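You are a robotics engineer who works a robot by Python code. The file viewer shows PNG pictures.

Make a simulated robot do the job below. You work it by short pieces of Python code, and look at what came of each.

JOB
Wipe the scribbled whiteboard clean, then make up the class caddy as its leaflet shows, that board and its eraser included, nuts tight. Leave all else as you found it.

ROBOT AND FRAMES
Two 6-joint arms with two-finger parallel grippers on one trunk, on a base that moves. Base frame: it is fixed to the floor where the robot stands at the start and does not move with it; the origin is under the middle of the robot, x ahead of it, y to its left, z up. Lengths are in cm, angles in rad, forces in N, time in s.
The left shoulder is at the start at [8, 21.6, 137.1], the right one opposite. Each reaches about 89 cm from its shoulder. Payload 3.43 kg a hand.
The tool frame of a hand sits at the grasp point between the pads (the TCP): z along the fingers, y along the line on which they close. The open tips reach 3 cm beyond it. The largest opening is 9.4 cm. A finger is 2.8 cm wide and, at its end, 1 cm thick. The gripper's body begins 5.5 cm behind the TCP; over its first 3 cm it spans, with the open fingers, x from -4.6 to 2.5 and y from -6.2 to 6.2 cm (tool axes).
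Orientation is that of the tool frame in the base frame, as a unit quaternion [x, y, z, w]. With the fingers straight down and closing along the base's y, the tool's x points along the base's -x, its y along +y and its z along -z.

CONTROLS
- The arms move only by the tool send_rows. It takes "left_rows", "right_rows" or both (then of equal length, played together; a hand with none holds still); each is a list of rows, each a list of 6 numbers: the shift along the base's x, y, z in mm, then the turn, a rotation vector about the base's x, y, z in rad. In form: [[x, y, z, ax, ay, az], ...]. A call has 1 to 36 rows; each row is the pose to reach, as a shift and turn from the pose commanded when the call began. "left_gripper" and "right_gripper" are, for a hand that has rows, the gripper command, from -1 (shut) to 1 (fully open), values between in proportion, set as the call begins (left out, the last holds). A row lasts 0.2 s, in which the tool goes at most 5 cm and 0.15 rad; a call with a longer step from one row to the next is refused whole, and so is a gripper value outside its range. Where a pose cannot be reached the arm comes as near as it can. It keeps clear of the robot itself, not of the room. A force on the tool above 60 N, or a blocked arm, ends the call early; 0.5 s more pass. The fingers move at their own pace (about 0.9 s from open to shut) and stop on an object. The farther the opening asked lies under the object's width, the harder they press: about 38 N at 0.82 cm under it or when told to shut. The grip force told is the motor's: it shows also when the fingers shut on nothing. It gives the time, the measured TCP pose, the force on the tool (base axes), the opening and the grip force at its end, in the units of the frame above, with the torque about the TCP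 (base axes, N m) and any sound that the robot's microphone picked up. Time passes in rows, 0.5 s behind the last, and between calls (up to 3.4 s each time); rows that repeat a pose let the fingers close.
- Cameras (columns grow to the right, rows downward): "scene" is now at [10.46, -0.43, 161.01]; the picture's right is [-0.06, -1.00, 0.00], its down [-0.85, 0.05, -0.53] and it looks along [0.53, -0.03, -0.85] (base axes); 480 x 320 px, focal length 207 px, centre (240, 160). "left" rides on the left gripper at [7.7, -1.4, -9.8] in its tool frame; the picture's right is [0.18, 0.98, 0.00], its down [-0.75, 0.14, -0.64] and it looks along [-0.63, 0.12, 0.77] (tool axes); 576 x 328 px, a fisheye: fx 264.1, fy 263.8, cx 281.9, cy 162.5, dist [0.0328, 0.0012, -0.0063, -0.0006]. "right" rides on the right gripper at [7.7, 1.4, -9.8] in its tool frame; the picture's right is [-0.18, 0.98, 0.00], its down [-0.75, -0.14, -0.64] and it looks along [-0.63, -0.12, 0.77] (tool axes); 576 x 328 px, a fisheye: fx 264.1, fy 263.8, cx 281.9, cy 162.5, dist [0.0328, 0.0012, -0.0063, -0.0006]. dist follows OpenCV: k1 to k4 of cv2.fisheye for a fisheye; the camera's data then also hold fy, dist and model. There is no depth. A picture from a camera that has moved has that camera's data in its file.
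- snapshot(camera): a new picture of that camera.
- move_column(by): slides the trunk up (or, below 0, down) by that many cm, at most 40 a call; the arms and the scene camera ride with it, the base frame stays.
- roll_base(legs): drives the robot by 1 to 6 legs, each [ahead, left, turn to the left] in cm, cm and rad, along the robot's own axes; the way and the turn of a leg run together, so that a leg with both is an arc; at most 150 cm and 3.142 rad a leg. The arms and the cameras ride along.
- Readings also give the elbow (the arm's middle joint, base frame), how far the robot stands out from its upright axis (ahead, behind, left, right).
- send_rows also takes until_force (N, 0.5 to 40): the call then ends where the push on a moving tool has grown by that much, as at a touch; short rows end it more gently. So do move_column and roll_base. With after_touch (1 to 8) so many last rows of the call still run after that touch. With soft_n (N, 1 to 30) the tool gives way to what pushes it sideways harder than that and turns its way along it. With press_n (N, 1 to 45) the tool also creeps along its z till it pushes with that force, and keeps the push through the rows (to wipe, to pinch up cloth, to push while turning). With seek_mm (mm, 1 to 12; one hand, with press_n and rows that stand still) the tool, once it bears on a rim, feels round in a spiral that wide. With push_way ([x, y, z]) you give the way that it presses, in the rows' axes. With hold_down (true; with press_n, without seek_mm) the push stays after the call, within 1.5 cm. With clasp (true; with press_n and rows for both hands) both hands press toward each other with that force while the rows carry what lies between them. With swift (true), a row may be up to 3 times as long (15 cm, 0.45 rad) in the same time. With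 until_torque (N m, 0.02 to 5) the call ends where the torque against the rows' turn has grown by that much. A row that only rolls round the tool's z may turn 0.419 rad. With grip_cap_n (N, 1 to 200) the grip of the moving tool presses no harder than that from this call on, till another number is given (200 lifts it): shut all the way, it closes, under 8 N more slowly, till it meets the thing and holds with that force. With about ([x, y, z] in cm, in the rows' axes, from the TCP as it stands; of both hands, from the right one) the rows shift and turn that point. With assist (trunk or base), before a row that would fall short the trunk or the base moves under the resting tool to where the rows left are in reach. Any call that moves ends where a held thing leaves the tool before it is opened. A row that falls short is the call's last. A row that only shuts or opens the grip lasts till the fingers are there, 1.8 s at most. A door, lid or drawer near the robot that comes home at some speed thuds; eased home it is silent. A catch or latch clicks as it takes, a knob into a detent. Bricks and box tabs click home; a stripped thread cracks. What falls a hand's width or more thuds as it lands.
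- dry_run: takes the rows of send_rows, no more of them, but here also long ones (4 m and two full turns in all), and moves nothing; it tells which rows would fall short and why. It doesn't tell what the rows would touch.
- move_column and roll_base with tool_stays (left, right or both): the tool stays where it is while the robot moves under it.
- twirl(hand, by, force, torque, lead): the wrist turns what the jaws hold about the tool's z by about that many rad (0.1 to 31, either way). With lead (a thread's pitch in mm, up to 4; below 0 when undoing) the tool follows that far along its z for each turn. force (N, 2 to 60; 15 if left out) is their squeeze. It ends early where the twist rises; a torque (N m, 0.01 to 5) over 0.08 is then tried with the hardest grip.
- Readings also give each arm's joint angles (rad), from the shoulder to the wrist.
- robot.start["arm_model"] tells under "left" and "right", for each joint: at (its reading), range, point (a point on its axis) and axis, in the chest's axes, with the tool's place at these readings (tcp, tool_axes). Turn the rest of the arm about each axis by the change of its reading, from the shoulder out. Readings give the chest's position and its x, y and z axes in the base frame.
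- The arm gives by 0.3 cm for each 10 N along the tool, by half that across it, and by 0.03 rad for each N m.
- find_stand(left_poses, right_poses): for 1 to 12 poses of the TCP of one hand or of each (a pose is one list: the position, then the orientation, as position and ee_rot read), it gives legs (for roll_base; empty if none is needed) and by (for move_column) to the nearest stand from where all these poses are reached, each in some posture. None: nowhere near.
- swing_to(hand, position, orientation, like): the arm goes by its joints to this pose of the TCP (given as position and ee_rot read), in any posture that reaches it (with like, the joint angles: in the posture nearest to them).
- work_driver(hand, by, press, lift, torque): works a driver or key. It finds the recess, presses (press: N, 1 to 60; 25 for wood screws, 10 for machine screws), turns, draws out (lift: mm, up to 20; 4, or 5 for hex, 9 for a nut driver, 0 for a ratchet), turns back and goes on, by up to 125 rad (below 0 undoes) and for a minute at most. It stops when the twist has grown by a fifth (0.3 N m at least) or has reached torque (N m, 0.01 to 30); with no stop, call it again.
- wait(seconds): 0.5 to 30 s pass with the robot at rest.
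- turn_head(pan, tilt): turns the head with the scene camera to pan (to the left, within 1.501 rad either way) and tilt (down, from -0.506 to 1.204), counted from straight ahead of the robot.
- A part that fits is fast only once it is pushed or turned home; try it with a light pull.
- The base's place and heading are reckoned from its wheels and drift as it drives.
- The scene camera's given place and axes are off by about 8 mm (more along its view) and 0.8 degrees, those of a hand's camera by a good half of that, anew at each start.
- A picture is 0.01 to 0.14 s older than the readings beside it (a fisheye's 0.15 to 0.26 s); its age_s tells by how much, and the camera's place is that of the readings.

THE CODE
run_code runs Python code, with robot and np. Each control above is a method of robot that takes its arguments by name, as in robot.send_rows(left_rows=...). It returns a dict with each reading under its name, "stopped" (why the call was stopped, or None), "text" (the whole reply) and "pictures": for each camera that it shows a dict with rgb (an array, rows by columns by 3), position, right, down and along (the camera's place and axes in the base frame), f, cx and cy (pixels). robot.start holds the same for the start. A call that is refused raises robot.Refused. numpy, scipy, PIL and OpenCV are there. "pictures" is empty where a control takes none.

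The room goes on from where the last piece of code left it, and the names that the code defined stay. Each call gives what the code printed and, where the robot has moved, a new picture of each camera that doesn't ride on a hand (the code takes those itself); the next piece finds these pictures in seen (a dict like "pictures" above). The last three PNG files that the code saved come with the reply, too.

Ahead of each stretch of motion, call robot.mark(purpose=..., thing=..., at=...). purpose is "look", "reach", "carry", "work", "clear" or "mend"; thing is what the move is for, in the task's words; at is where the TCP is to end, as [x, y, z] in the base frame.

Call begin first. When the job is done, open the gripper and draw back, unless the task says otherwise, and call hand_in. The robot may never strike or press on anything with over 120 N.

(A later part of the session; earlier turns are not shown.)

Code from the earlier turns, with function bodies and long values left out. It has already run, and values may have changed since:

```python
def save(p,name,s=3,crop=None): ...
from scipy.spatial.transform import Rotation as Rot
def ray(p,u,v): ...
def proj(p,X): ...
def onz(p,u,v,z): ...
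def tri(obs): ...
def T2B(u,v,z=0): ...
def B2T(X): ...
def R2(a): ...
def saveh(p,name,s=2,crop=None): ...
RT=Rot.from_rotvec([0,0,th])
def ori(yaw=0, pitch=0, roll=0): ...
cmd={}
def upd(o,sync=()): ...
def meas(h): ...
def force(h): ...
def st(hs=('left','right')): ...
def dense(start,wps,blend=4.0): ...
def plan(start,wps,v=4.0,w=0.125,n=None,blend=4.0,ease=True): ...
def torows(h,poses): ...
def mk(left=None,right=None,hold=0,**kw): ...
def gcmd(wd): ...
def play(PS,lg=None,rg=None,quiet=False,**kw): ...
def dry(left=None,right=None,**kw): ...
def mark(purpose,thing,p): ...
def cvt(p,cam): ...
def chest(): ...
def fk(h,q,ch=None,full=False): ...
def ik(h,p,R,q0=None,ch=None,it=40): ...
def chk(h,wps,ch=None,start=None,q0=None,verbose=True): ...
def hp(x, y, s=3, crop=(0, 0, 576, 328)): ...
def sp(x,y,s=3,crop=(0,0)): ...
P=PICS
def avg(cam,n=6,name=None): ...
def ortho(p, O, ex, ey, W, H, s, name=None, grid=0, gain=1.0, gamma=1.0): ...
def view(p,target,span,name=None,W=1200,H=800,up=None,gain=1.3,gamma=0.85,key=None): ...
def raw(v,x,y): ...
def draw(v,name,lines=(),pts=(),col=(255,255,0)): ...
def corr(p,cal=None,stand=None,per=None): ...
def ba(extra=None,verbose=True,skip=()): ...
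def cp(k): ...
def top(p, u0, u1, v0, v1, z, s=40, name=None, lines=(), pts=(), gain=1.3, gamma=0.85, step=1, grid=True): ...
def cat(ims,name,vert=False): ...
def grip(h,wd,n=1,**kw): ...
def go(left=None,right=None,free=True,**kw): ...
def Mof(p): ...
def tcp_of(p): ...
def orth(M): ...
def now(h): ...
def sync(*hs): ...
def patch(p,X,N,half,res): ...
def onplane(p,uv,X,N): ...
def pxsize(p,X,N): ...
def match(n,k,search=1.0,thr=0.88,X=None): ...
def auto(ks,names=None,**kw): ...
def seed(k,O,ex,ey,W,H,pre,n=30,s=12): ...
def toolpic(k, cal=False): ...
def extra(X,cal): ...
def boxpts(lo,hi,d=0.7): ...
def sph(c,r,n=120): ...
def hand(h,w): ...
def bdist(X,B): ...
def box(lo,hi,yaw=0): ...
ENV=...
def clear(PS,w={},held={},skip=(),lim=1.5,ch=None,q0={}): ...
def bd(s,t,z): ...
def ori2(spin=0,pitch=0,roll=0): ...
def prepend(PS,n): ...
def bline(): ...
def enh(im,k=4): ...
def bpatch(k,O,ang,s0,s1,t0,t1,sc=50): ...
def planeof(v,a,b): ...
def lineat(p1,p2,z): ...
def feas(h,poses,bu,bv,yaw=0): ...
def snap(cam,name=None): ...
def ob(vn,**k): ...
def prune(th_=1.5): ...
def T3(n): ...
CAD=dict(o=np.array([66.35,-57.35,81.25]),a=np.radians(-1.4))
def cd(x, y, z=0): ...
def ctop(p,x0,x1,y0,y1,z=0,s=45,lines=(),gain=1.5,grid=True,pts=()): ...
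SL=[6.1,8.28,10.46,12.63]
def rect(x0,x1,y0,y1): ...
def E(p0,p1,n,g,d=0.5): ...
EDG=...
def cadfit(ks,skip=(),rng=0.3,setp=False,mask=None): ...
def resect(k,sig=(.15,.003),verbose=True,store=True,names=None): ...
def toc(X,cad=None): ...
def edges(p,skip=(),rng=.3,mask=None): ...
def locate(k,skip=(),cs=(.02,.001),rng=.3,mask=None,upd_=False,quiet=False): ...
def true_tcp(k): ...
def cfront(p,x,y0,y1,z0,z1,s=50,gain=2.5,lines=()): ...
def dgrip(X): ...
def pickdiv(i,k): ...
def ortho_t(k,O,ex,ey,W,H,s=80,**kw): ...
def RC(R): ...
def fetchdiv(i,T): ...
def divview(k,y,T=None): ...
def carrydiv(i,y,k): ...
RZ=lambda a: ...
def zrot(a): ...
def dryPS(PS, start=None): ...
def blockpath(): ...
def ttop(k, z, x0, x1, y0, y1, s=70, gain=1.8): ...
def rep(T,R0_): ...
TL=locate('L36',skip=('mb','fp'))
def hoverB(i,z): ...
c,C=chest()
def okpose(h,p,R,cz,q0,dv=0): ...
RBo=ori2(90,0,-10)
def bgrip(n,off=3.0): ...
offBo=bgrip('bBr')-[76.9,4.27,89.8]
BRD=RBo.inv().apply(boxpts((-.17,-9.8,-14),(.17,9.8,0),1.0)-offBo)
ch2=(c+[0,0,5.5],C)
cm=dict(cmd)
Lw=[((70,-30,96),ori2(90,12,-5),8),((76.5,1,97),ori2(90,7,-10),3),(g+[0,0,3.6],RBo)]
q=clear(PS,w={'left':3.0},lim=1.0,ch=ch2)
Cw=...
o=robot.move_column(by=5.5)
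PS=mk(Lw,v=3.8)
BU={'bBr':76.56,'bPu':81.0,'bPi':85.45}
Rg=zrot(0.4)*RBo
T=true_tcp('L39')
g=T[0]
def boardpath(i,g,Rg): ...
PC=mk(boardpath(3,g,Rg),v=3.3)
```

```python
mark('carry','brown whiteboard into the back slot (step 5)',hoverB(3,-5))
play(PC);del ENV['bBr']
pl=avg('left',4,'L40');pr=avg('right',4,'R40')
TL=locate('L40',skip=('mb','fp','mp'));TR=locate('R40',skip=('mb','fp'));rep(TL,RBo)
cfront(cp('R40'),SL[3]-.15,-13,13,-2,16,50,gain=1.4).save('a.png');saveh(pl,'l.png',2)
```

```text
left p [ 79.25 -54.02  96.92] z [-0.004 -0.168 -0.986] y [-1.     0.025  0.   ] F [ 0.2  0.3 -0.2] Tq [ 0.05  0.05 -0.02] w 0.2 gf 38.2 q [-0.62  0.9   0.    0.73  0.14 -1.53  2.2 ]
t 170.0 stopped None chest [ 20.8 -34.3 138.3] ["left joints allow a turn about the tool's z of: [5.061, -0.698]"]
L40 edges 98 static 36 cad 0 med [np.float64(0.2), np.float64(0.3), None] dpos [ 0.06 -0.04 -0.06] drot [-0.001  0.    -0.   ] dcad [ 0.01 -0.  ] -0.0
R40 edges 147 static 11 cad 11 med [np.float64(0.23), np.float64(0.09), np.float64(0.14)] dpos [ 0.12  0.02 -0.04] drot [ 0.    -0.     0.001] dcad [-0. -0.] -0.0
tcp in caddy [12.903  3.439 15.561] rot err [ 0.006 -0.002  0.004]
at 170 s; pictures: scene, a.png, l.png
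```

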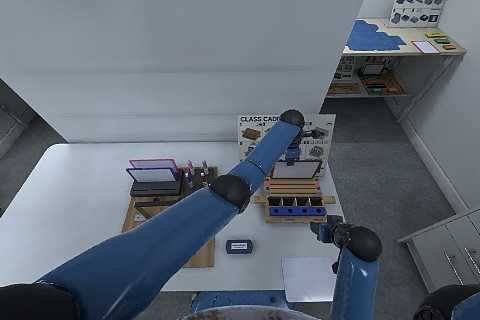

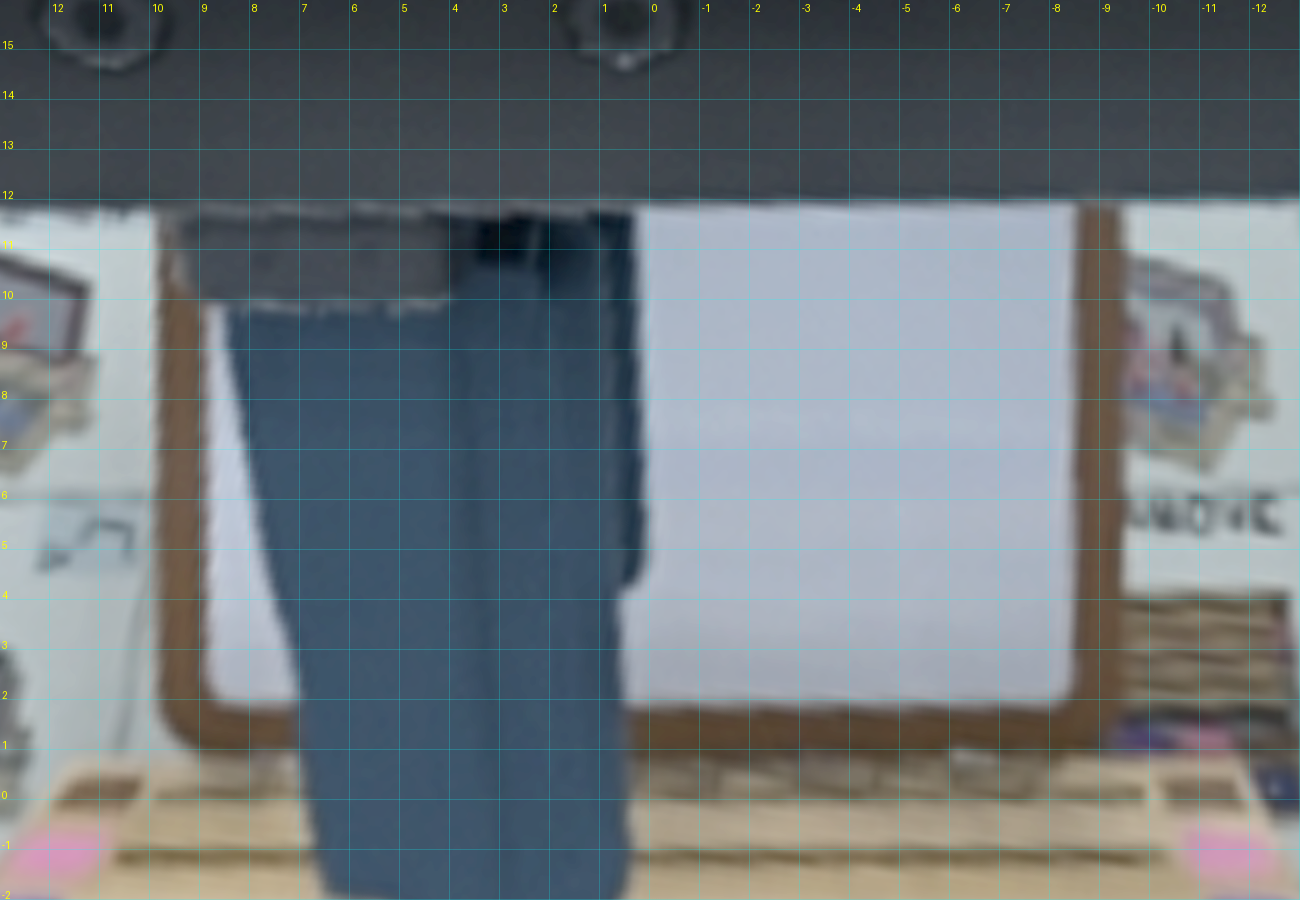

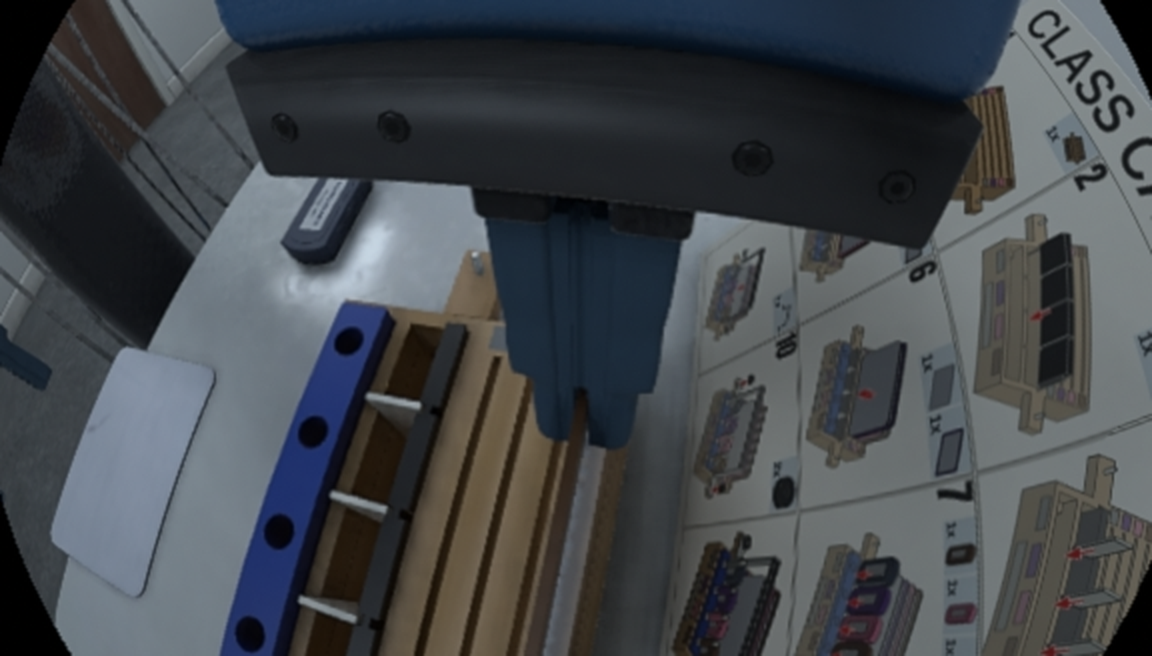

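```python
cat([ctop(cp('L40'),11.2,14.4,-5,3,0.75,110,gain=2),ctop(cp('L40'),11.2,14.4,-5,3,14.65,110,gain=2)],'a')
```

```text
at 170 s; pictures: a.png
```

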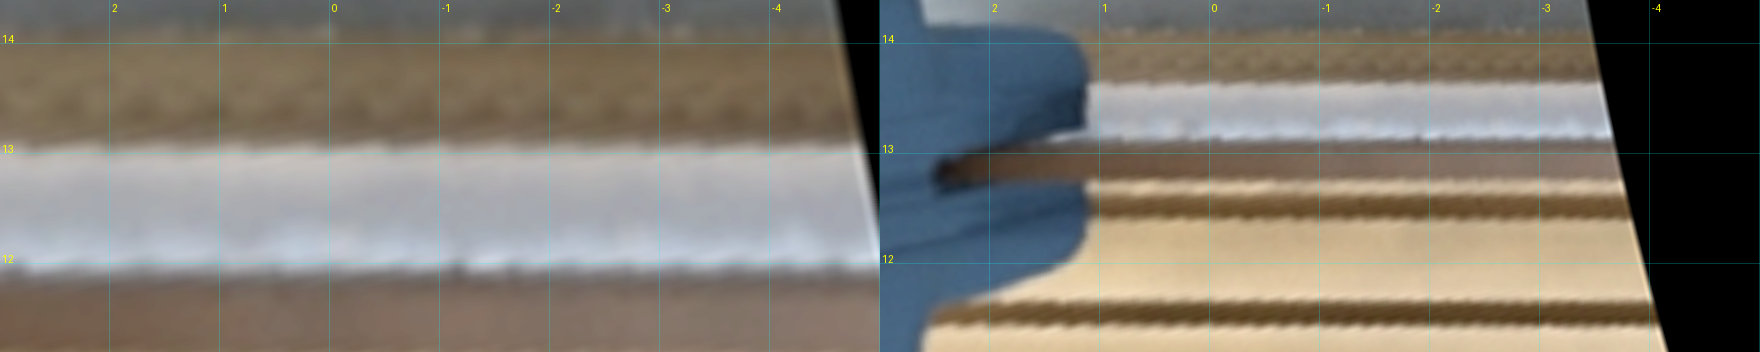

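```python
cmd['left']=TL;Rn=Rot.from_rotvec([-.002,.001,-.003])*TL[1]
go([(cd(12.62,3.28,15.45),Rn,0),(cd(12.62,3.28,15.1),Rn)],free=False,v=0.3,quiet=True)
pl=avg('left',4,'L41');TL=locate('L41',skip=('mb','fp','mp'));rep(TL,RBo)
def bot(T,R0_,off):
    E=T[1]*RC(R0_).inv();return [toc(T[0]+E.apply(RZ(CAD['a'])@np.array([0,y-off[1],-14-off[2]])))[0].round(2) for y in (8.5,-8.5)]
print(bot(TL,RBo,offBo))
```

```text
L41 edges 83 static 36 cad 0 med [np.float64(0.19), np.float64(0.33), None] dpos [-0.02 -0.11  0.11] drot [-0.     0.     0.001] dcad [ 0.01 -0.  ] -0.01
tcp in caddy [12.539  3.333 15.124] rot err [0.006 0.001 0.003]
[array([12.51,  8.4 ,  0.2 ]), array([12.56, -8.6 ,  0.1 ])]
at 171 s; pictures: scene
```

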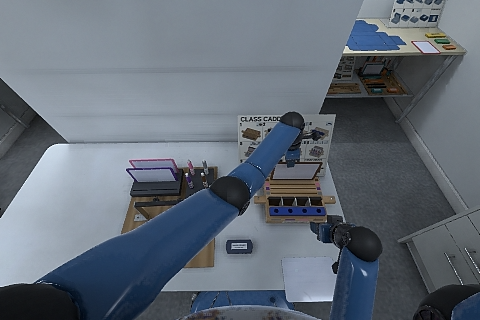

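```python
cmd['left']=TL
go([(cd(12.60,3.3,15.05),TL[1],0),(cd(12.60,3.3,9.5),TL[1])],free=False,v=0.45,until_force=3)
pl=avg('left',3,'L42');TL=locate('L42',skip=('mb','fp','mp'));rep(TL,RBo);print(bot(TL,RBo,offBo))
```

```text
left p [ 78.85 -54.35  96.12] z [-0.004 -0.168 -0.986] y [-1.     0.025  0.   ] F [-0.2 -0.7 -0.2] Tq [ 0.02 -0.04 -0.02] w 0.2 gf 37.5 q [-0.63  0.9   0.    0.72  0.13 -1.52  2.2 ]
t 172.4 stopped stopped in row 3 (left hand): the force on the tool changed by as much as was asked; the commanded pose now lies on the row's line, as far along as the tool got chest [ 20.8 -34.3 138.3] ["left joints allow a turn about the tool's z of: [5.061, -0.698]", "stopped in row 3 (left hand): the force on the tool changed by as much as was asked; the commanded pose now lies on the row's line, as far along as the tool got"]
L42 edges 86 static 36 cad 0 med [np.float64(0.18), np.float64(0.3), None] dpos [-0.02 -0.15  0.09] drot [-0.     0.001  0.001] dcad [ 0.01 -0.  ] -0.01
tcp in caddy [12.572  3.278 14.858] rot err [ 0.005 -0.001  0.003]
[array([12.58,  8.34, -0.07]), array([12.62, -8.66, -0.16])]
at 172 s; pictures: scene
```

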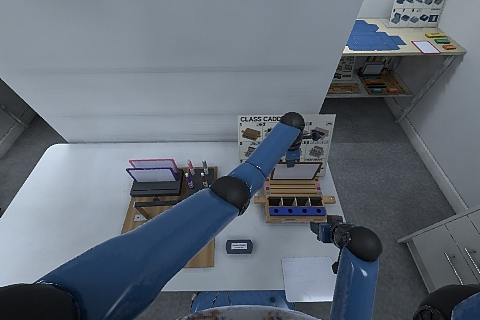

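```python
pr=avg('right',6,'R42');locate('R42',skip=('mb','fp','s3'))
cat([ctop(cp('L42'),9.5,14.4,-5,10,0,100,gain=2),ctop(cp('R42'),9.5,14.4,-12,12,0,62,gain=1.7)],'a',True)
```

```text
R42 edges 123 static 11 cad 10 med [np.float64(0.22), np.float64(0.08), np.float64(0.17)] dpos [ 0.12  0.01 -0.05] drot [ 0. -0.  0.] dcad [-0.01  0.  ] 0.01
at 172 s; pictures: a.png
```

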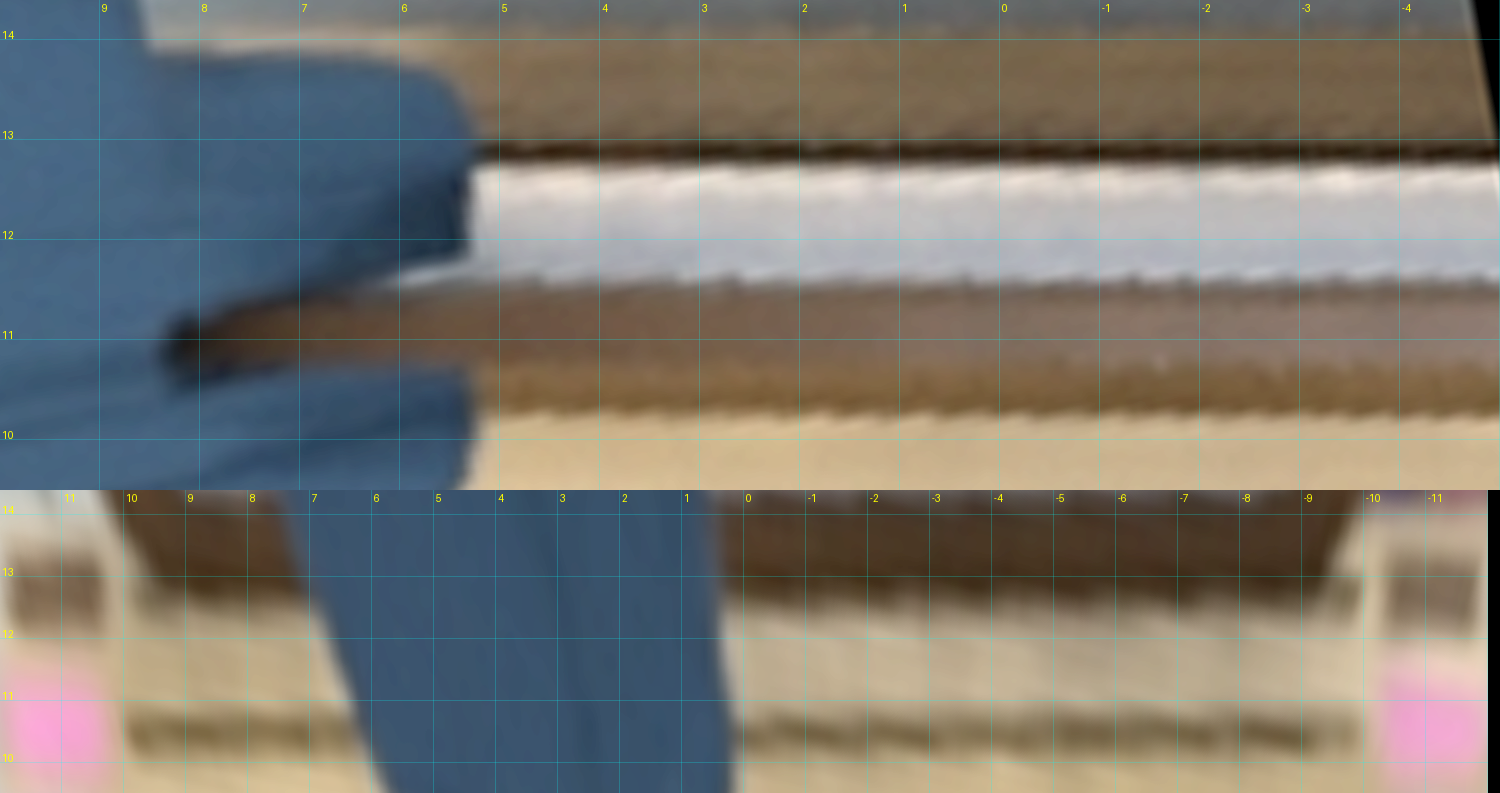

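```python
cmd['left']=TL;Rn=Rot.from_rotvec([0,0,-.002])*TL[1]
go([(cd(12.66,3.3,14.98),Rn,0),(cd(12.66,3.3,9.5),Rn)],free=False,v=0.45,until_force=3)
pl=avg('left',3,'L42');TL=locate('L42',skip=('mb','fp','mp'));rep(TL,RBo);print(bot(TL,RBo,offBo))
```

```text
left p [ 79.06 -54.35  90.94] z [-0.004 -0.172 -0.985] y [-1.     0.03  -0.002] F [ 0.2 -0.6  1.1] Tq [-0.04  0.    0.02] w 0.2 gf 38.2 q [-0.63  1.02  0.    0.31  0.15 -1.23  2.15]
t 176.3 stopped stopped in row 15 (left hand): the force on the tool changed by as much as was asked; the commanded pose now lies on the row's line, as far along as the tool got chest [ 20.8 -34.3 138.3] ["left joints allow a turn about the tool's z of: [5.061, -0.873]", "stopped in row 15 (left hand): the force on the tool changed by as much as was asked; the commanded pose now lies on the row's line, as far along as the tool got"]
L42 edges 89 static 27 cad 0 med [np.float64(0.26), np.float64(0.36), None] dpos [-0.02 -0.05 -0.1 ] drot [-0.     0.     0.001] dcad [ 0. -0.] -0.01
tcp in caddy [12.708  3.203  9.661] rot err [ 0.004 -0.    -0.005]
[array([12.73,  8.24, -5.28]), array([12.65, -8.76, -5.34])]
at 176 s; pictures: scene
```

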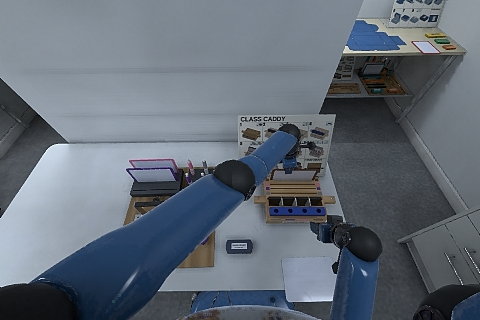

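```python
SL=[6.12,8.31,10.5,12.69]
def cboard(i): return (cd(SL[i],0,1.9),np.array([.16,9.75,6.95]),RZ(CAD['a']))
ENV['cb3']=cboard(3)
def fetchboard(n,T,extra_skip=()):
    cmd['left']=T;g=bgrip(n)+[0,-0.15,0];Rg=zrot(0.4)*RBo
    Lw=[(T[0]+[-0.3,0.8,5],T[1],2),((77,-28,97),ori2(90,8,-10),8),(g+[-0.5,-5,5.5],ori2(90,3,-10),2.5),(g+[0,0,3.4],Rg)]
    PS=mk(Lw,v=3.8);clear(PS,w={'left':1.8},lim=0.7);ok=dryPS(PS)
    if not ok: return
    mark('reach',{'bPi':'pink whiteboard (step 5)','bPu':'purple whiteboard (step 6)'}[n],g)
    play(prepend(PS,3),lg=1.7)
    k='Lh'+n;avg('left',3,k);top(cp(k),BU[n]-3,BU[n]+3,-2,17,89.8,60,'a',gain=1.8,pts=[g]);print(true_tcp(k)[0],g)
    avg('right',3,'Rh'+n);locate('Rh'+n,skip=('mb','fp','s3','s2'));cfront(cp('Rh'+n),SL[3]-.15,-13,13,-2,11,40,gain=1.4).save('b.png')
fetchboard('bPi',TL)
```

```text
20 rows; near: {('left', 'fing', 'cb3'): (0.67, 0)} | IK trouble: [] | q end {'left': [0.43, 0.83, 0.0, 0.79, 0.16, -1.68, 1.19]}
dry: every row is in reach
left p [85.34  7.99 94.17] z [ 0.005 -0.18  -0.984] y [-1.    -0.009 -0.004] F [-0.7  0.6  0. ] Tq [-0.01  0.    0.01] w 1.7 gf 0.1 q [ 0.43  0.83  0.    0.78  0.17 -1.68  1.18]
t 181.8 stopped None chest [ 20.8 -34.3 138.3] ["left joints allow a turn about the tool's z of: [4.189, -1.745]"]
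[85.395  7.907 94.21 ] [85.45   7.641 90.754]
RhbPi edges 91 static 12 cad 10 med [np.float64(0.21), np.float64(0.13), np.float64(0.15)] dpos [ 0.13  0.03 -0.04] drot [-0.    -0.     0.001] dcad [-0.01  0.  ] 0.01
at 182 s; pictures: scene, a.png, b.png
```

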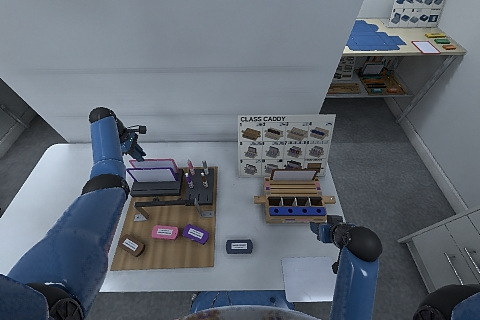

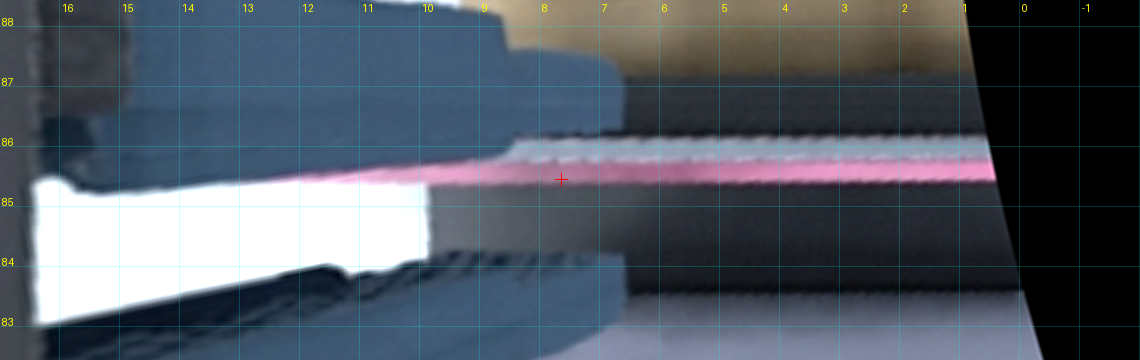

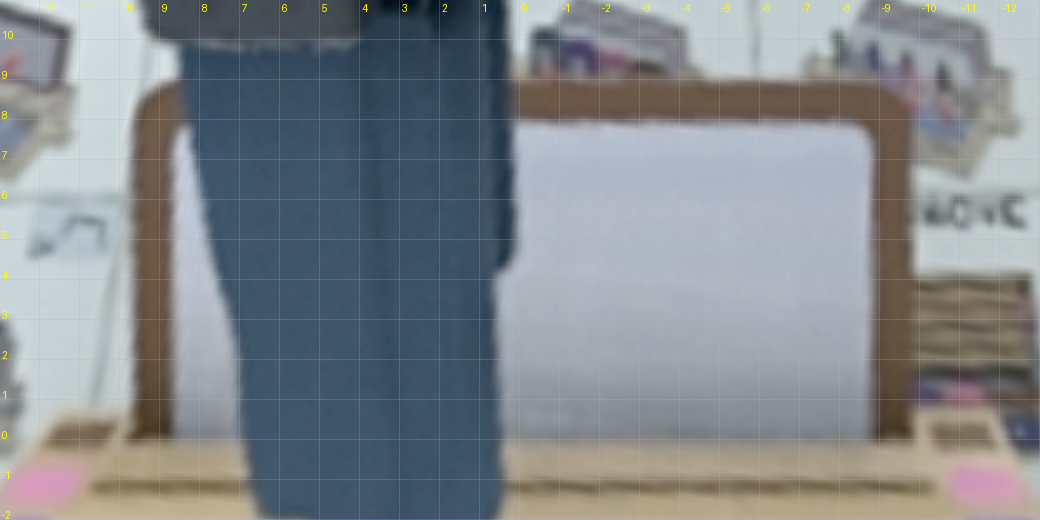

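```python
def takeboard(n,u):
    cmd['left']=true_tcp('Lh'+n);g=bgrip(n)+[0,-0.15,0];g[0]=u;Rg=zrot(0.4)*RBo
    go([(g,Rg)],free=False,v=1.6,quiet=True);grip('left',0)
    avg('left',2,'Lg'+n);cmd['left']=true_tcp('Lg'+n);return cmd['left']
def overpath(i,T):
    g=T[0];yo=-0.25
    return [(g+[0,0,4],T[1],1),(g+[-0.5,0,16.3],ori2(90,6,-10),2.0),((78,-27,107),ori2(90,16,-10),6),(hoverB(i,3.6)+[-2.2,2+yo,0],RC(ori2(90,1,-10)),2),(hoverB(i,1.9)+[0,yo,0],RC(RBo),.5),(hoverB(i,0.9)+[0,yo,0],RC(RBo))]
T=takeboard('bPi',85.55)
PC=mk(overpath(2,T),v=3.5);PC['left']+=[(hoverB(2,z)+[-0.1,-.25,0],RC(RBo)) for z in (.55,.3)]
clear(PC,held={'left':BRD},w={'left':.3},lim=1.2,skip=('bPi','tray','brack'));dryPS(PC)
```

```text
left p [85.56  7.7  90.89] z [-0.003 -0.171 -0.985] y [-1.    -0.011  0.004] F [ 0.8 -1.2  1. ] Tq [-0.02 -0.06  0.07] w 0.21 gf 37.7 q [ 0.42  0.87  0.    0.6   0.16 -1.54  1.17]
t 184.0 stopped None chest [ 20.8 -34.3 138.3] ['left_mean force: [0.03, 0.23, 0.02]', 'right_mean force: [0.02, 0.3, 0.04]', "left joints allow a turn about the tool's z of: [4.189, -1.745]"]
28 rows; near: {('left', 'held', 'cb3'): (-0.07, 18), ('left', 'held', 'caddy'): (0.3, 27)} | IK trouble: [('left', 5, 0.0, -0.02, 5), ('left', 6, 0.0, -0.04, 5), ('left', 7, 0.0, -0.06, 5), ('left', 8, 0.0, -0.08, 5)] | q end {'left': [-0.65, 0.81, 0.0, 0.89, 0.14, -1.6, 2.23]}
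dry: left hand would fall short: row 6, 7, 8, 9, 10, 11, 12, 13, 14, 15, 16, 17, 18, 19, 20, 21 (row 6: joint 5 at its end (1 is at the shoulder); short by 0.4 cm and 0.0 rad; another posture of the arm reaches the last pose; with assist the robot looks for a place from which the rows are in reach)
at 184 s; pictures: scene
```

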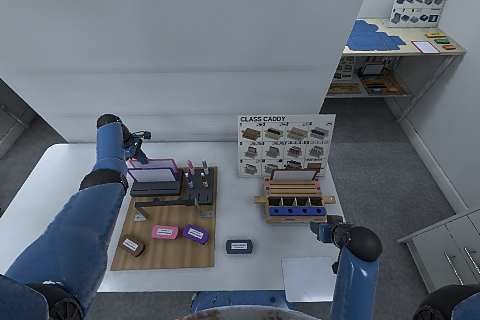

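```python
BOT=RBo.inv().apply(np.array([0,0,-14.])-offBo)
def bw(b,R,bl=3): return (np.array(b,float)-R.apply(BOT),R,bl)
def overpath(i,T,ub):
    g=T[0];yo=-0.25
    return [(g+[0,0,4],T[1],1),bw((ub+2.0,3.5,84),ori2(90,7,-10),2),bw((ub+3.5,0,92.3),ori2(90,22,-10),1.5),bw((84,-24,92.3),ori2(90,27,-10),5),bw((75.5,-38,88.5),ori2(90,12,-10),4),bw(cd(SL[i]-2.0,1.5,3.4),RC(ori2(90,1,-10)),1.5),bw(cd(SL[i]-0.1,yo,1.9),RC(RBo),.5),bw(cd(SL[i]-0.1,yo,0.9),RC(RBo))]
PC=mk(overpath(2,T,85.5),v=3.7);PC['left']+=[bw(cd(SL[2]-0.1,-.25,z),RC(RBo))[:2] for z in (.55,.3)]
clear(PC,held={'left':BRD},w={'left':.3},lim=1.3,skip=('bPi','tray','brack'));ok=dryPS(PC)
```

```text
26 rows; near: {('left', 'held', 'caddy'): (0.3, 25)} | IK trouble: [] | q end {'left': [-0.65, 0.81, 0.0, 0.89, 0.14, -1.6, 2.23]}
dry: every row is in reach
at 184 s; pictures: scene
```

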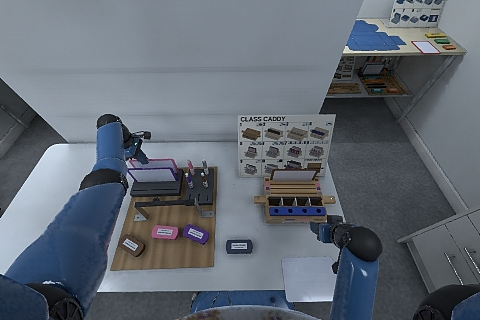

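```python
mark('carry','pink whiteboard into its slot (step 5)',hoverB(2,-5))
play(PC);del ENV['bPi']
EDG=[e for e in EDG if e[2][0]!='s']
for s in (1,-1):
    for i,x in enumerate(SL): EDG+=E((x+s*.235,-9.6),(x+s*.235,9.6),(-s,0),'s%d'%i,.8)+E((x-.05,s*9.92),(x+.05,s*9.92),(0,-s),'s%d'%i,.045)
def boardcheck(i,tag):
    sk=('mb','fp','mp')+tuple('s%d'%j for j in range(i+1,4))
    avg('left',4,'L'+tag);avg('right',4,'R'+tag);TL=locate('L'+tag,skip=sk);locate('R'+tag,skip=sk[:2]+sk[3:]+('s%d'%i,));rep(TL,RBo);b=bot(TL,RBo,offBo);print(b,'slot',SL[i])
    zb=(b[0][2]+b[1][2])/2+0.12
    cat([ctop(cp('L'+tag),SL[i]-3.5,SL[i]+2,-5,6,zb+.95,90,gain=2),cfront(cp('R'+tag),b[0][0]-.15,-12,12,-1.5,4,41,gain=1.4)],'a',True);return TL
TL=boardcheck(2,'43')
```

```text
left p [ 76.63 -54.23  96.46] z [-0.005 -0.172 -0.985] y [-1.     0.023  0.001] F [ 0.5  0.5 -0.9] Tq [ 0.01 -0.04  0.02] w 0.21 gf 37.3 q [-0.65  0.81  0.    0.9   0.14 -1.6   2.23]
t 189.8 stopped None chest [ 20.8 -34.3 138.3] ["left joints allow a turn about the tool's z of: [5.236, -0.698]"]
L43 edges 69 static 37 cad 0 med [np.float64(0.32), np.float64(0.34), None] dpos [-0.04 -0.16 -0.02] drot [-0.001  0.001 -0.   ] dcad [-0.01  0.  ] -0.0
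R43 edges 91 static 11 cad 10 med [np.float64(0.23), np.float64(0.15), np.float64(0.14)] dpos [ 0.11  0.01 -0.03] drot [ 0. -0. -0.] dcad [-0.  0.] -0.0
tcp in caddy [10.352  3.148 15.173] rot err [0.003 0.001 0.001]
[array([10.34,  8.17,  0.23]), array([10.35, -8.83,  0.18])] slot 10.5
at 190 s; pictures: scene, a.png
```

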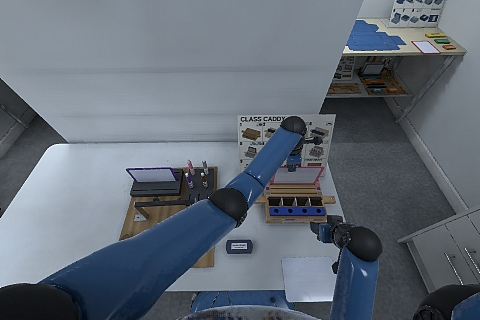

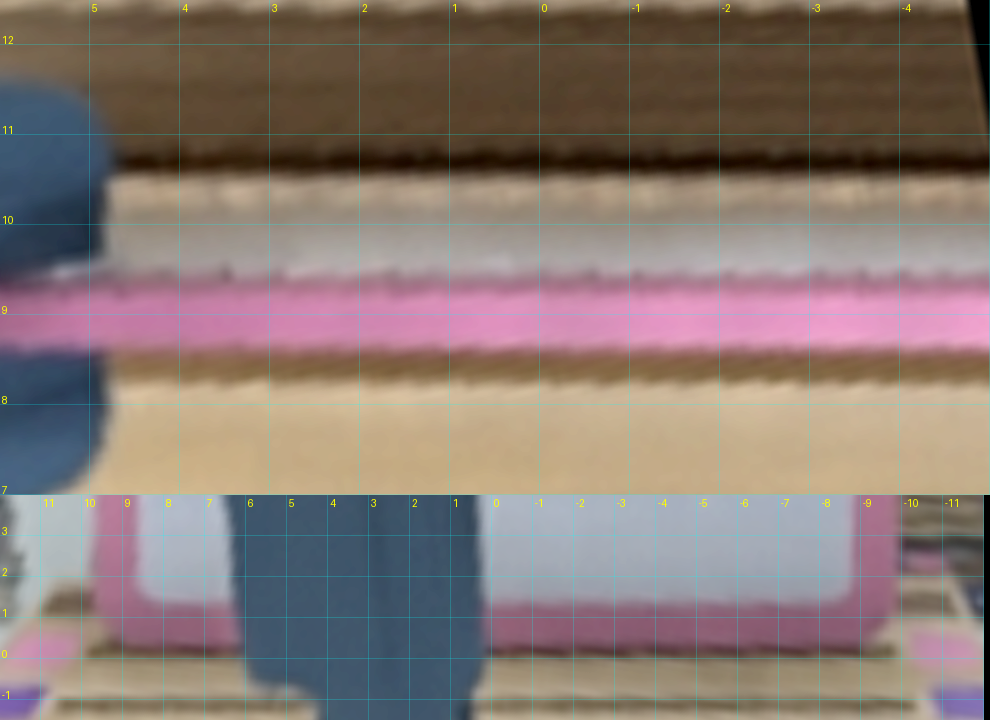

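```python
def sinkboard(i,TL,dx,dy,tag,dz=0.0):
    cmd['left']=TL;c0=toc(TL[0])[0]
    go([(cd(c0[0]+dx,c0[1]+dy,c0[2]+dz),TL[1],0),(cd(c0[0]+dx,c0[1]+dy,9.5),TL[1])],free=False,v=0.45,until_force=3)
    avg('left',3,'L'+tag);T=locate('L'+tag,skip=('mb','fp','mp')+tuple('s%d'%j for j in range(i+1,4)));rep(T,RBo);print(bot(T,RBo,offBo));return T
TL=sinkboard(2,TL,0.135,0.05,'44')
```

```text
left p [ 76.88 -54.28  90.99] z [-0.005 -0.17  -0.985] y [-1.     0.023  0.002] F [-0.1  0.1 -0.3] Tq [-0.04  0.   -0.01] w 0.21 gf 38.0 q [-0.65  0.83  0.    0.68  0.14 -1.41  2.2 ]
t 193.4 stopped stopped in row 15 (left hand): the force on the tool changed by as much as was asked; the commanded pose now lies on the row's line, as far along as the tool got chest [ 20.9 -34.3 138.3] ["left joints allow a turn about the tool's z of: [5.061, -0.698]", "stopped in row 15 (left hand): the force on the tool changed by as much as was asked; the commanded pose now lies on the row's line, as far along as the tool got"]
L44 edges 48 static 29 cad 0 med [np.float64(0.33), np.float64(0.33), None] dpos [ 0.   -0.09 -0.05] drot [-0.001  0.     0.001] dcad [-0.  0.] -0.0
tcp in caddy [10.469  3.262  9.751] rot err [ 0.004 -0.001  0.   ]
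[array([10.48,  8.29, -5.19]), array([10.48, -8.71, -5.25])]
at 193 s; pictures: scene
```

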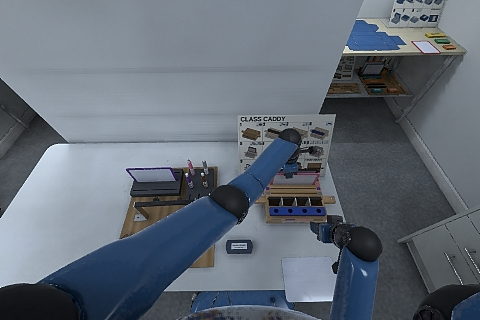

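```python
ENV['cb2']=cboard(2)
def fetchboard(n,T):
    cmd['left']=T;g=bgrip(n)+[0,-0.15,0];Rg=zrot(0.4)*RBo
    Lw=[(T[0]+[-0.1,0.8,5],T[1],2),((76,-28,97),ori2(90,9,-10),8),(g+[-0.5,-5,5.5],ori2(90,4,-10),2.5),(g+[0,0,3.4],Rg)]
    PS=mk(Lw,v=3.8);clear(PS,w={'left':1.4},lim=0.7);ok=dryPS(PS)
    if not ok: return
    mark('reach','purple whiteboard (step 6)',g)
    play(prepend(PS,3),lg=1.4)
    k='Lh'+n;avg('left',3,k);top(cp(k),BU[n]-3,BU[n]+3,-2,17,89.8,60,'a',gain=1.8,pts=[g]);print(true_tcp(k)[0],g)
fetchboard('bPu',TL)
```

```text
20 rows; near: {('left', 'fing', 'cb3'): (0.39, 0), ('left', 'fing', 'cb2'): (0.48, 0)} | IK trouble: [] | q end {'left': [0.46, 0.66, 0.0, 1.1, 0.16, -1.83, 1.18]}
dry: every row is in reach
left p [81.02  7.91 94.19] z [ 0.001 -0.175 -0.984] y [-1.    -0.004 -0.   ] F [ 0.6 -0.3  0.4] Tq [-0.01  0.01  0.01] w 1.38 gf 0.1 q [ 0.46  0.66  0.    1.09  0.17 -1.83  1.17]
t 198.9 stopped None chest [ 20.8 -34.3 138.3] ["left joints allow a turn about the tool's z of: [4.189, -1.745]"]
[80.985  7.88  94.267] [81.     7.641 90.754]
at 199 s; pictures: scene, a.png
```

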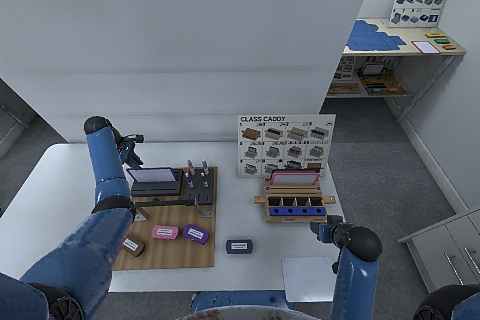

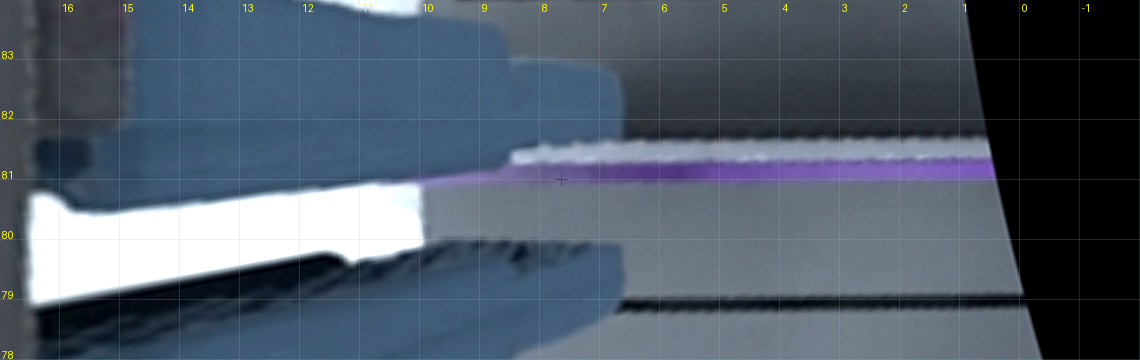

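```python
T=takeboard('bPu',81.08)
def lowpath(i,T):
    g=T[0];yo=-0.2
    return [(g+[0,0,4.1],T[1],0.7),((73.7,6.5,95.2),ori2(90,6,-10),1.5),((72.3,-22,96),ori2(90,8,-10),5),bw((73.5,-37,85.7),ori2(90,10,-10),4),bw(cd(SL[i]-1.3,1.5,3.4),RC(ori2(90,1,-10)),1.5),bw(cd(SL[i]-0.03,yo,1.9),RC(RBo),.5),bw(cd(SL[i]-0.03,yo,0.9),RC(RBo))]
PC=mk(lowpath(1,T),v=3.4);PC['left']+=[bw(cd(SL[1]-0.03,-.2,z),RC(RBo))[:2] for z in (.55,.3)]
clear(PC,held={'left':BRD},w={'left':.3},lim=1.0,skip=('bPu','tray','brack'));ok=dryPS(PC)
```

```text
left p [81.02  7.54 90.74] z [ 0.011 -0.172 -0.985] y [-1.    -0.012 -0.009] F [ 1.5 -0.3  5. ] Tq [-0.03 -0.12  0.05] w 0.22 gf 38.5 q [ 0.46  0.65  0.    1.01  0.16 -1.72  1.17]
t 200.9 stopped None chest [ 20.8 -34.3 138.3] ['left_mean force: [0.06, 0.57, 2.28]', 'right_mean force: [-0.12, 0.39, -0.25]', "left joints allow a turn about the tool's z of: [4.014, -1.745]"]
26 rows; near: {('left', 'held', 'caddy'): (0.3, 25)} | IK trouble: [] | q end {'left': [-0.67, 0.75, 0.0, 1.02, 0.14, -1.66, 2.26]}
dry: every row is in reach
at 201 s; pictures: scene
```

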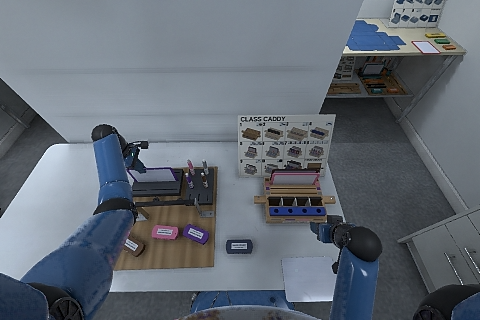

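```python
Wp=lowpath(1,T);Wp[0]=(T[0]+[0.03,0,4.1],Rot.from_rotvec([0,0.006,0])*T[1],0.7)
PC=mk(Wp,v=3.4);PC['left']+=[bw(cd(SL[1]-0.03,-.2,z),RC(RBo))[:2] for z in (.55,.3)]
mark('carry','purple whiteboard into its slot (step 6)',hoverB(1,-5))
play(PC);del ENV['bPu']
TL=boardcheck(1,'45')
```

```text
left p [ 74.67 -54.1   96.19] z [-0.011 -0.174 -0.985] y [-1.     0.028  0.006] F [-0.9 -0.3 -0.1] Tq [ 0.04  0.02 -0.02] w 0.19 gf 37.5 q [-0.67  0.74  0.    1.01  0.14 -1.65  2.25]
t 206.5 stopped None chest [ 20.9 -34.3 138.3] ["left joints allow a turn about the tool's z of: [5.236, -0.698]"]
L45 edges 13 static 39 cad 0 med [np.float64(0.14), np.float64(0.28), None] dpos [ 0.04 -0.15 -0.01] drot [-0.001 -0.     0.   ] dcad [-0.01  0.  ] 0.0
R45 edges 51 static 7 cad 10 med [np.float64(0.2), np.float64(0.12), np.float64(0.16)] dpos [ 0.09  0.03 -0.03] drot [ 0.    -0.001  0.   ] dcad [-0. -0.] 0.0
tcp in caddy [ 8.34   3.19  15.054] rot err [-0.     0.004 -0.001]
[array([8.28, 8.16, 0.1 ]), array([ 8.27, -8.84,  0.1 ])] slot 8.31
at 207 s; pictures: scene, a.png
```

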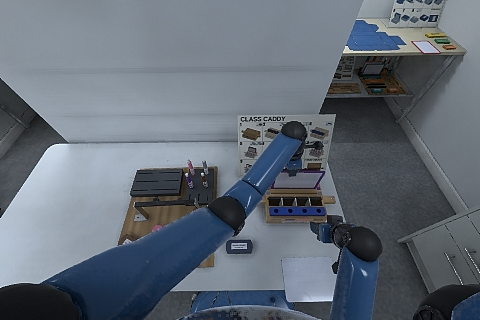

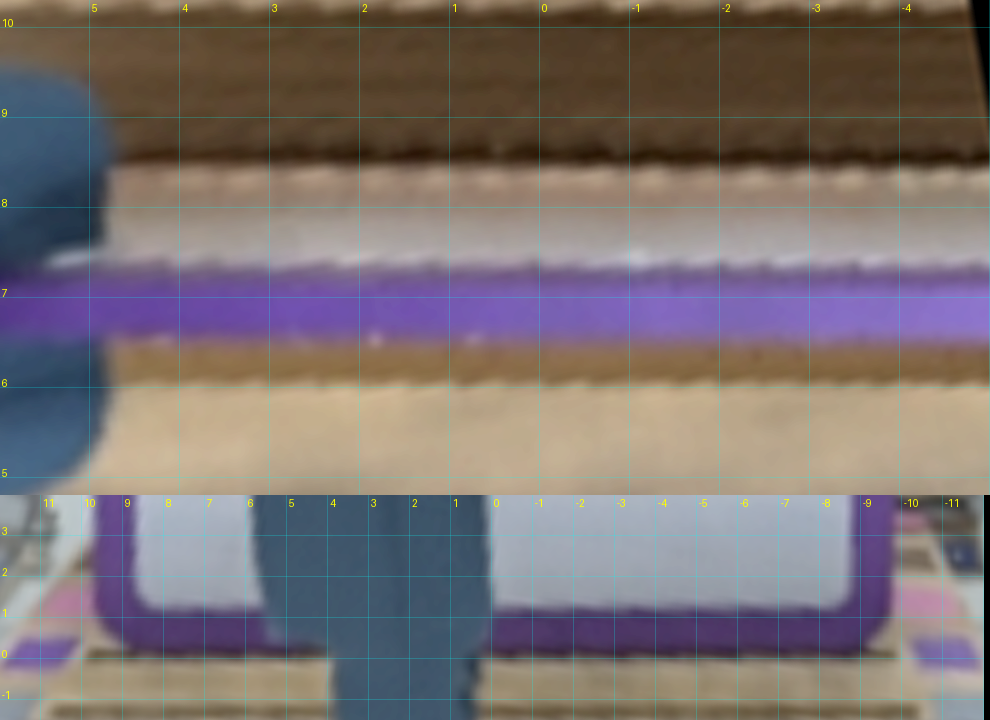

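```python
TL=sinkboard(1,TL,0.045,0.03,'46')
```

```text
left p [ 74.87 -54.03  90.97] z [-0.009 -0.172 -0.985] y [-1.     0.026  0.005] F [-1.  -1.   1.2] Tq [0.09 0.04 0.01] w 0.19 gf 38.1 q [-0.67  0.75  0.    0.83  0.14 -1.48  2.23]
t 210.2 stopped stopped in row 15 (left hand): the force on the tool changed by as much as was asked; the commanded pose now lies on the row's line, as far along as the tool got chest [ 20.8 -34.3 138.3] ["left joints allow a turn about the tool's z of: [5.236, -0.698]", "stopped in row 15 (left hand): the force on the tool changed by as much as was asked; the commanded pose now lies on the row's line, as far along as the tool got"]
L46 edges 20 static 23 cad 0 med [np.float64(0.33), np.float64(0.32), None] dpos [ 0.07 -0.1  -0.02] drot [-0.001 -0.002  0.001] dcad [-0.01  0.  ] -0.0
tcp in caddy [8.457 3.318 9.62 ] rot err [ 0.     0.005 -0.001]
[array([ 8.38,  8.3 , -5.33]), array([ 8.37, -8.7 , -5.34])]
at 210 s; pictures: scene
```

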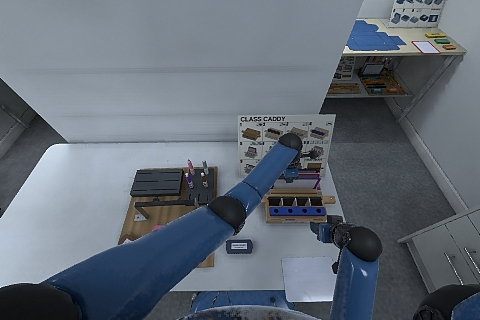

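```python
ENV['cb1']=cboard(1)
c,C=chest()
RP=Rot.from_matrix(np.array([[0,1,0],[0,0,1],[1,0,0.]]).T)   # x=+v, y=+z, z=+u
print(RP.as_matrix())
for back,dv in ((24,-3.8),(28,-3.8),(32,-3.8)):
    ch2=(c+[-back,dv,0],C)
    for p in ((26,-59.6,75.3),(33.4,-59.6,75.3),(33.4,-59.6,82),(36,-59.6,92)):
        q,e,m,j=ik('right',p,RP,np.array([0,-.3,0,.9,0,1.0,1.5]),ch2);print(back,p,q.round(2),round(e,2),round(m,2))
o=robot.find_stand(right_poses=[[*map(float,T2B(*p)),*map(float,(RT*RP).as_quat())] for p in ((27,-59.6,75.3),(33.4,-59.6,75.3),(33.4,-59.6,82))]);print(o['text'])
```

```text
[[0. 0. 1.]
 [1. 0. 0.]
 [0. 1. 0.]]
24 (26, -59.6, 75.3) [-0.19 -0.46  0.    1.02  0.2   1.02  1.47] 0.01 0.7
24 (33.4, -59.6, 75.3) [-0.05 -0.32  0.    0.98  0.03  0.91  1.55] 0.0 0.83
24 (33.4, -59.6, 82) [-0.05 -0.5   0.    1.4   0.04  0.67  1.54] 0.0 0.66
24 (36, -59.6, 92) [-0.04 -0.6   0.    1.82  0.05  0.35  1.52] 0.0 0.55
28 (26, -59.6, 75.3) [-0.06 -0.39  0.    1.    0.05  0.95  1.54] 0.01 0.77
28 (33.4, -59.6, 75.3) [-0.04 -0.23  0.    0.92  0.02  0.88  1.56] 0.01 0.89
28 (33.4, -59.6, 82) [-0.04 -0.41  0.    1.36  0.03  0.62  1.55] 0.0 0.74
28 (36, -59.6, 92) [-0.03 -0.5   0.    1.78  0.05  0.29  1.53] 0.0 0.65
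32 (26, -59.6, 75.3) [-0.04 -0.31  0.    0.97  0.03  0.91  1.55] 0.0 0.84
32 (33.4, -59.6, 75.3) [-0.03 -0.13  0.    0.84  0.02  0.87  1.56] 0.0 0.8
32 (33.4, -59.6, 82) [-0.03 -0.32  0.    1.3   0.02  0.59  1.55] 0.0 0.83
32 (36, -59.6, 92) [-0.03 -0.4   0.    1.72  0.04  0.25  1.53] 0.0 0.75
legs: [[-7.5, 0.0, 0.0]]
by: -10.0
at 210 s; pictures: scene
```

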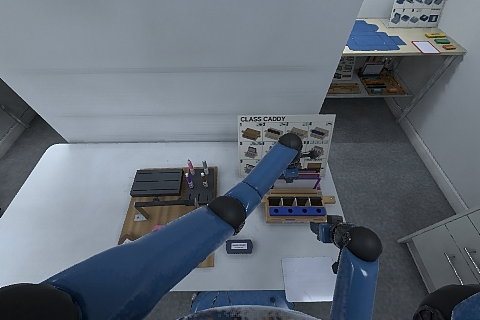

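```python
import inspect
st()
```

```text
left p [ 74.87 -54.03  90.97] z [-0.009 -0.172 -0.985] y [-1.     0.026  0.005] F [-1.  -1.   1.2] Tq [0.09 0.04 0.01] w 0.19 gf 38.1 q [-0.67  0.75  0.    0.83  0.14 -1.48  2.23]
right p [ 53.17 -61.27  95.5 ] z [ 0.459 -0.    -0.888] y [-0.001  1.    -0.001] F [ 0.6  0.7 -0.6] Tq [0.01 0.01 0.  ] w 5.25 gf 0.1 q [ 0.3  -0.51  0.    2.48  0.14 -1.51 -0.3 ]
t 210.2 stopped stopped in row 15 (left hand): the force on the tool changed by as much as was asked; the commanded pose now lies on the row's line, as far along as the tool got chest [ 20.8 -34.3 138.3] ["left joints allow a turn about the tool's z of: [5.236, -0.698]", "stopped in row 15 (left hand): the force on the tool changed by as much as was asked; the commanded pose now lies on the row's line, as far along as the tool got"]
at 210 s; pictures: none, as the robot has not moved
```

```python
sync('left');p0,R0=cmd['left'];print(toc(p0),toc(TL[0]))
wps=[(p0+[0,0,6.0],R0,2.5),(np.array([62,-22,97.5]),ori(40,15),6),(np.array([55,10,94.]),ori(0,20))]
PS=mk(wps,None,v=4,w=.13)
clear(PS,w={'left':1.4},skip=('cb1',))
dryPS(PS)
```

```text
[[8.369 3.42  9.651]] [[8.457 3.318 9.62 ]]
21 rows; near: {('left', 'fing', 'cb2'): (0.29, 0)} | IK trouble: [('left', 5, 0.0, 0.01, 5), ('left', 6, 0.0, -0.03, 5), ('left', 7, 0.0, -0.07, 5), ('left', 8, 0.0, -0.08, 5)] | q end {'left': [0.91, -0.11, 0.0, 2.16, 0.28, -1.82, -0.79]}
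dry: left hand would fall short: row 7, 8, 9, 10, 11, 12, 13, 14 (row 7: joint 5 at its end (1 is at the shoulder); short by 1.8 cm and 0.052 rad; another posture of the arm reaches the last pose; with assist the robot looks for a place from which the rows are in reach)
at 210 s; pictures: scene
```

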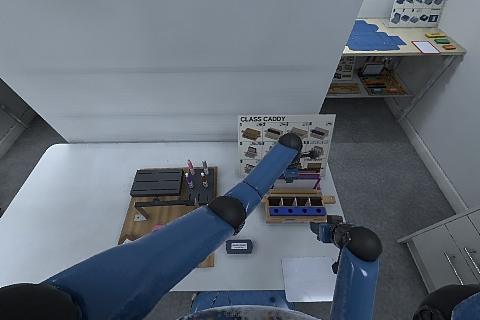

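```python
wps=[(p0+[0,0,4.5],R0,2.0),(np.array([67,-36,96.5]),ori2(70,18,0),6),(np.array([55,5,95.]),ori(0,30))]
PS=mk(wps,None,v=4,w=.13)
clear(PS,w={'left':1.4},skip=('cb1',))
dryPS(PS)
```

```text
19 rows; near: {('left', 'fing', 'cb2'): (0.29, 0)} | IK trouble: [] | q end {'left': [0.88, -0.28, 0.0, 2.3, 0.39, -1.65, -0.75]}
dry: left hand would fall short: row 16, 17, 18, 19 (row 16: the arm would meet the robot's body; short by 1.1 cm and 0.035 rad; the last pose is in reach with the trunk moved by -5.0 cm; with assist the robot looks for a place from which the rows are in reach)
at 210 s; pictures: scene
```

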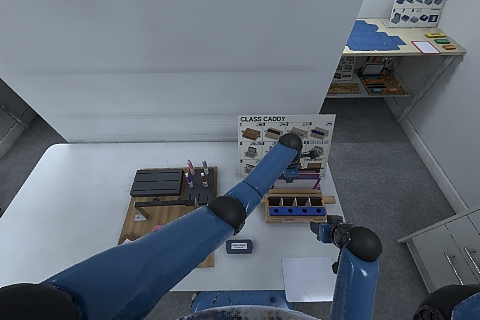

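```python
wps=[(p0+[0,0,4.5],R0,2.0),(np.array([67,-36,96.5]),ori2(70,18,0),6),(np.array([58,-8,96.]),ori(0,28))]
PS=mk(wps,None,v=4,w=.13)
clear(PS,w={'left':1.4},skip=('cb1',))
if dryPS(PS):
    mark('clear','purple board',wps[-1][0])
    play(prepend(PS,3),lg=1.4)
    avg('scene',4,'S60');avg('left',3,'L60');avg('right',3,'R60')
    saveh(P['L60'],'a.png');saveh(P['R60'],'b.png')
```

```text
18 rows; near: {('left', 'fing', 'cb2'): (0.29, 0)} | IK trouble: [] | q end {'left': [0.27, -0.39, 0.0, 2.42, 0.12, -1.55, -0.22]}
dry: every row is in reach
left p [58.01 -8.19 95.94] z [ 0.469 -0.003 -0.883] y [ 0.002  1.    -0.002] F [-0.6  0.7  0.3] Tq [ 0.01 -0.03  0.01] w 1.39 gf 0.0 q [ 0.27 -0.39  0.    2.42  0.12 -1.56 -0.23]
t 215.2 stopped None chest [ 20.8 -34.3 138.3] ["left joints allow a turn about the tool's z of: [2.793, -3.142]"]
at 215 s; pictures: scene, a.png, b.png
```

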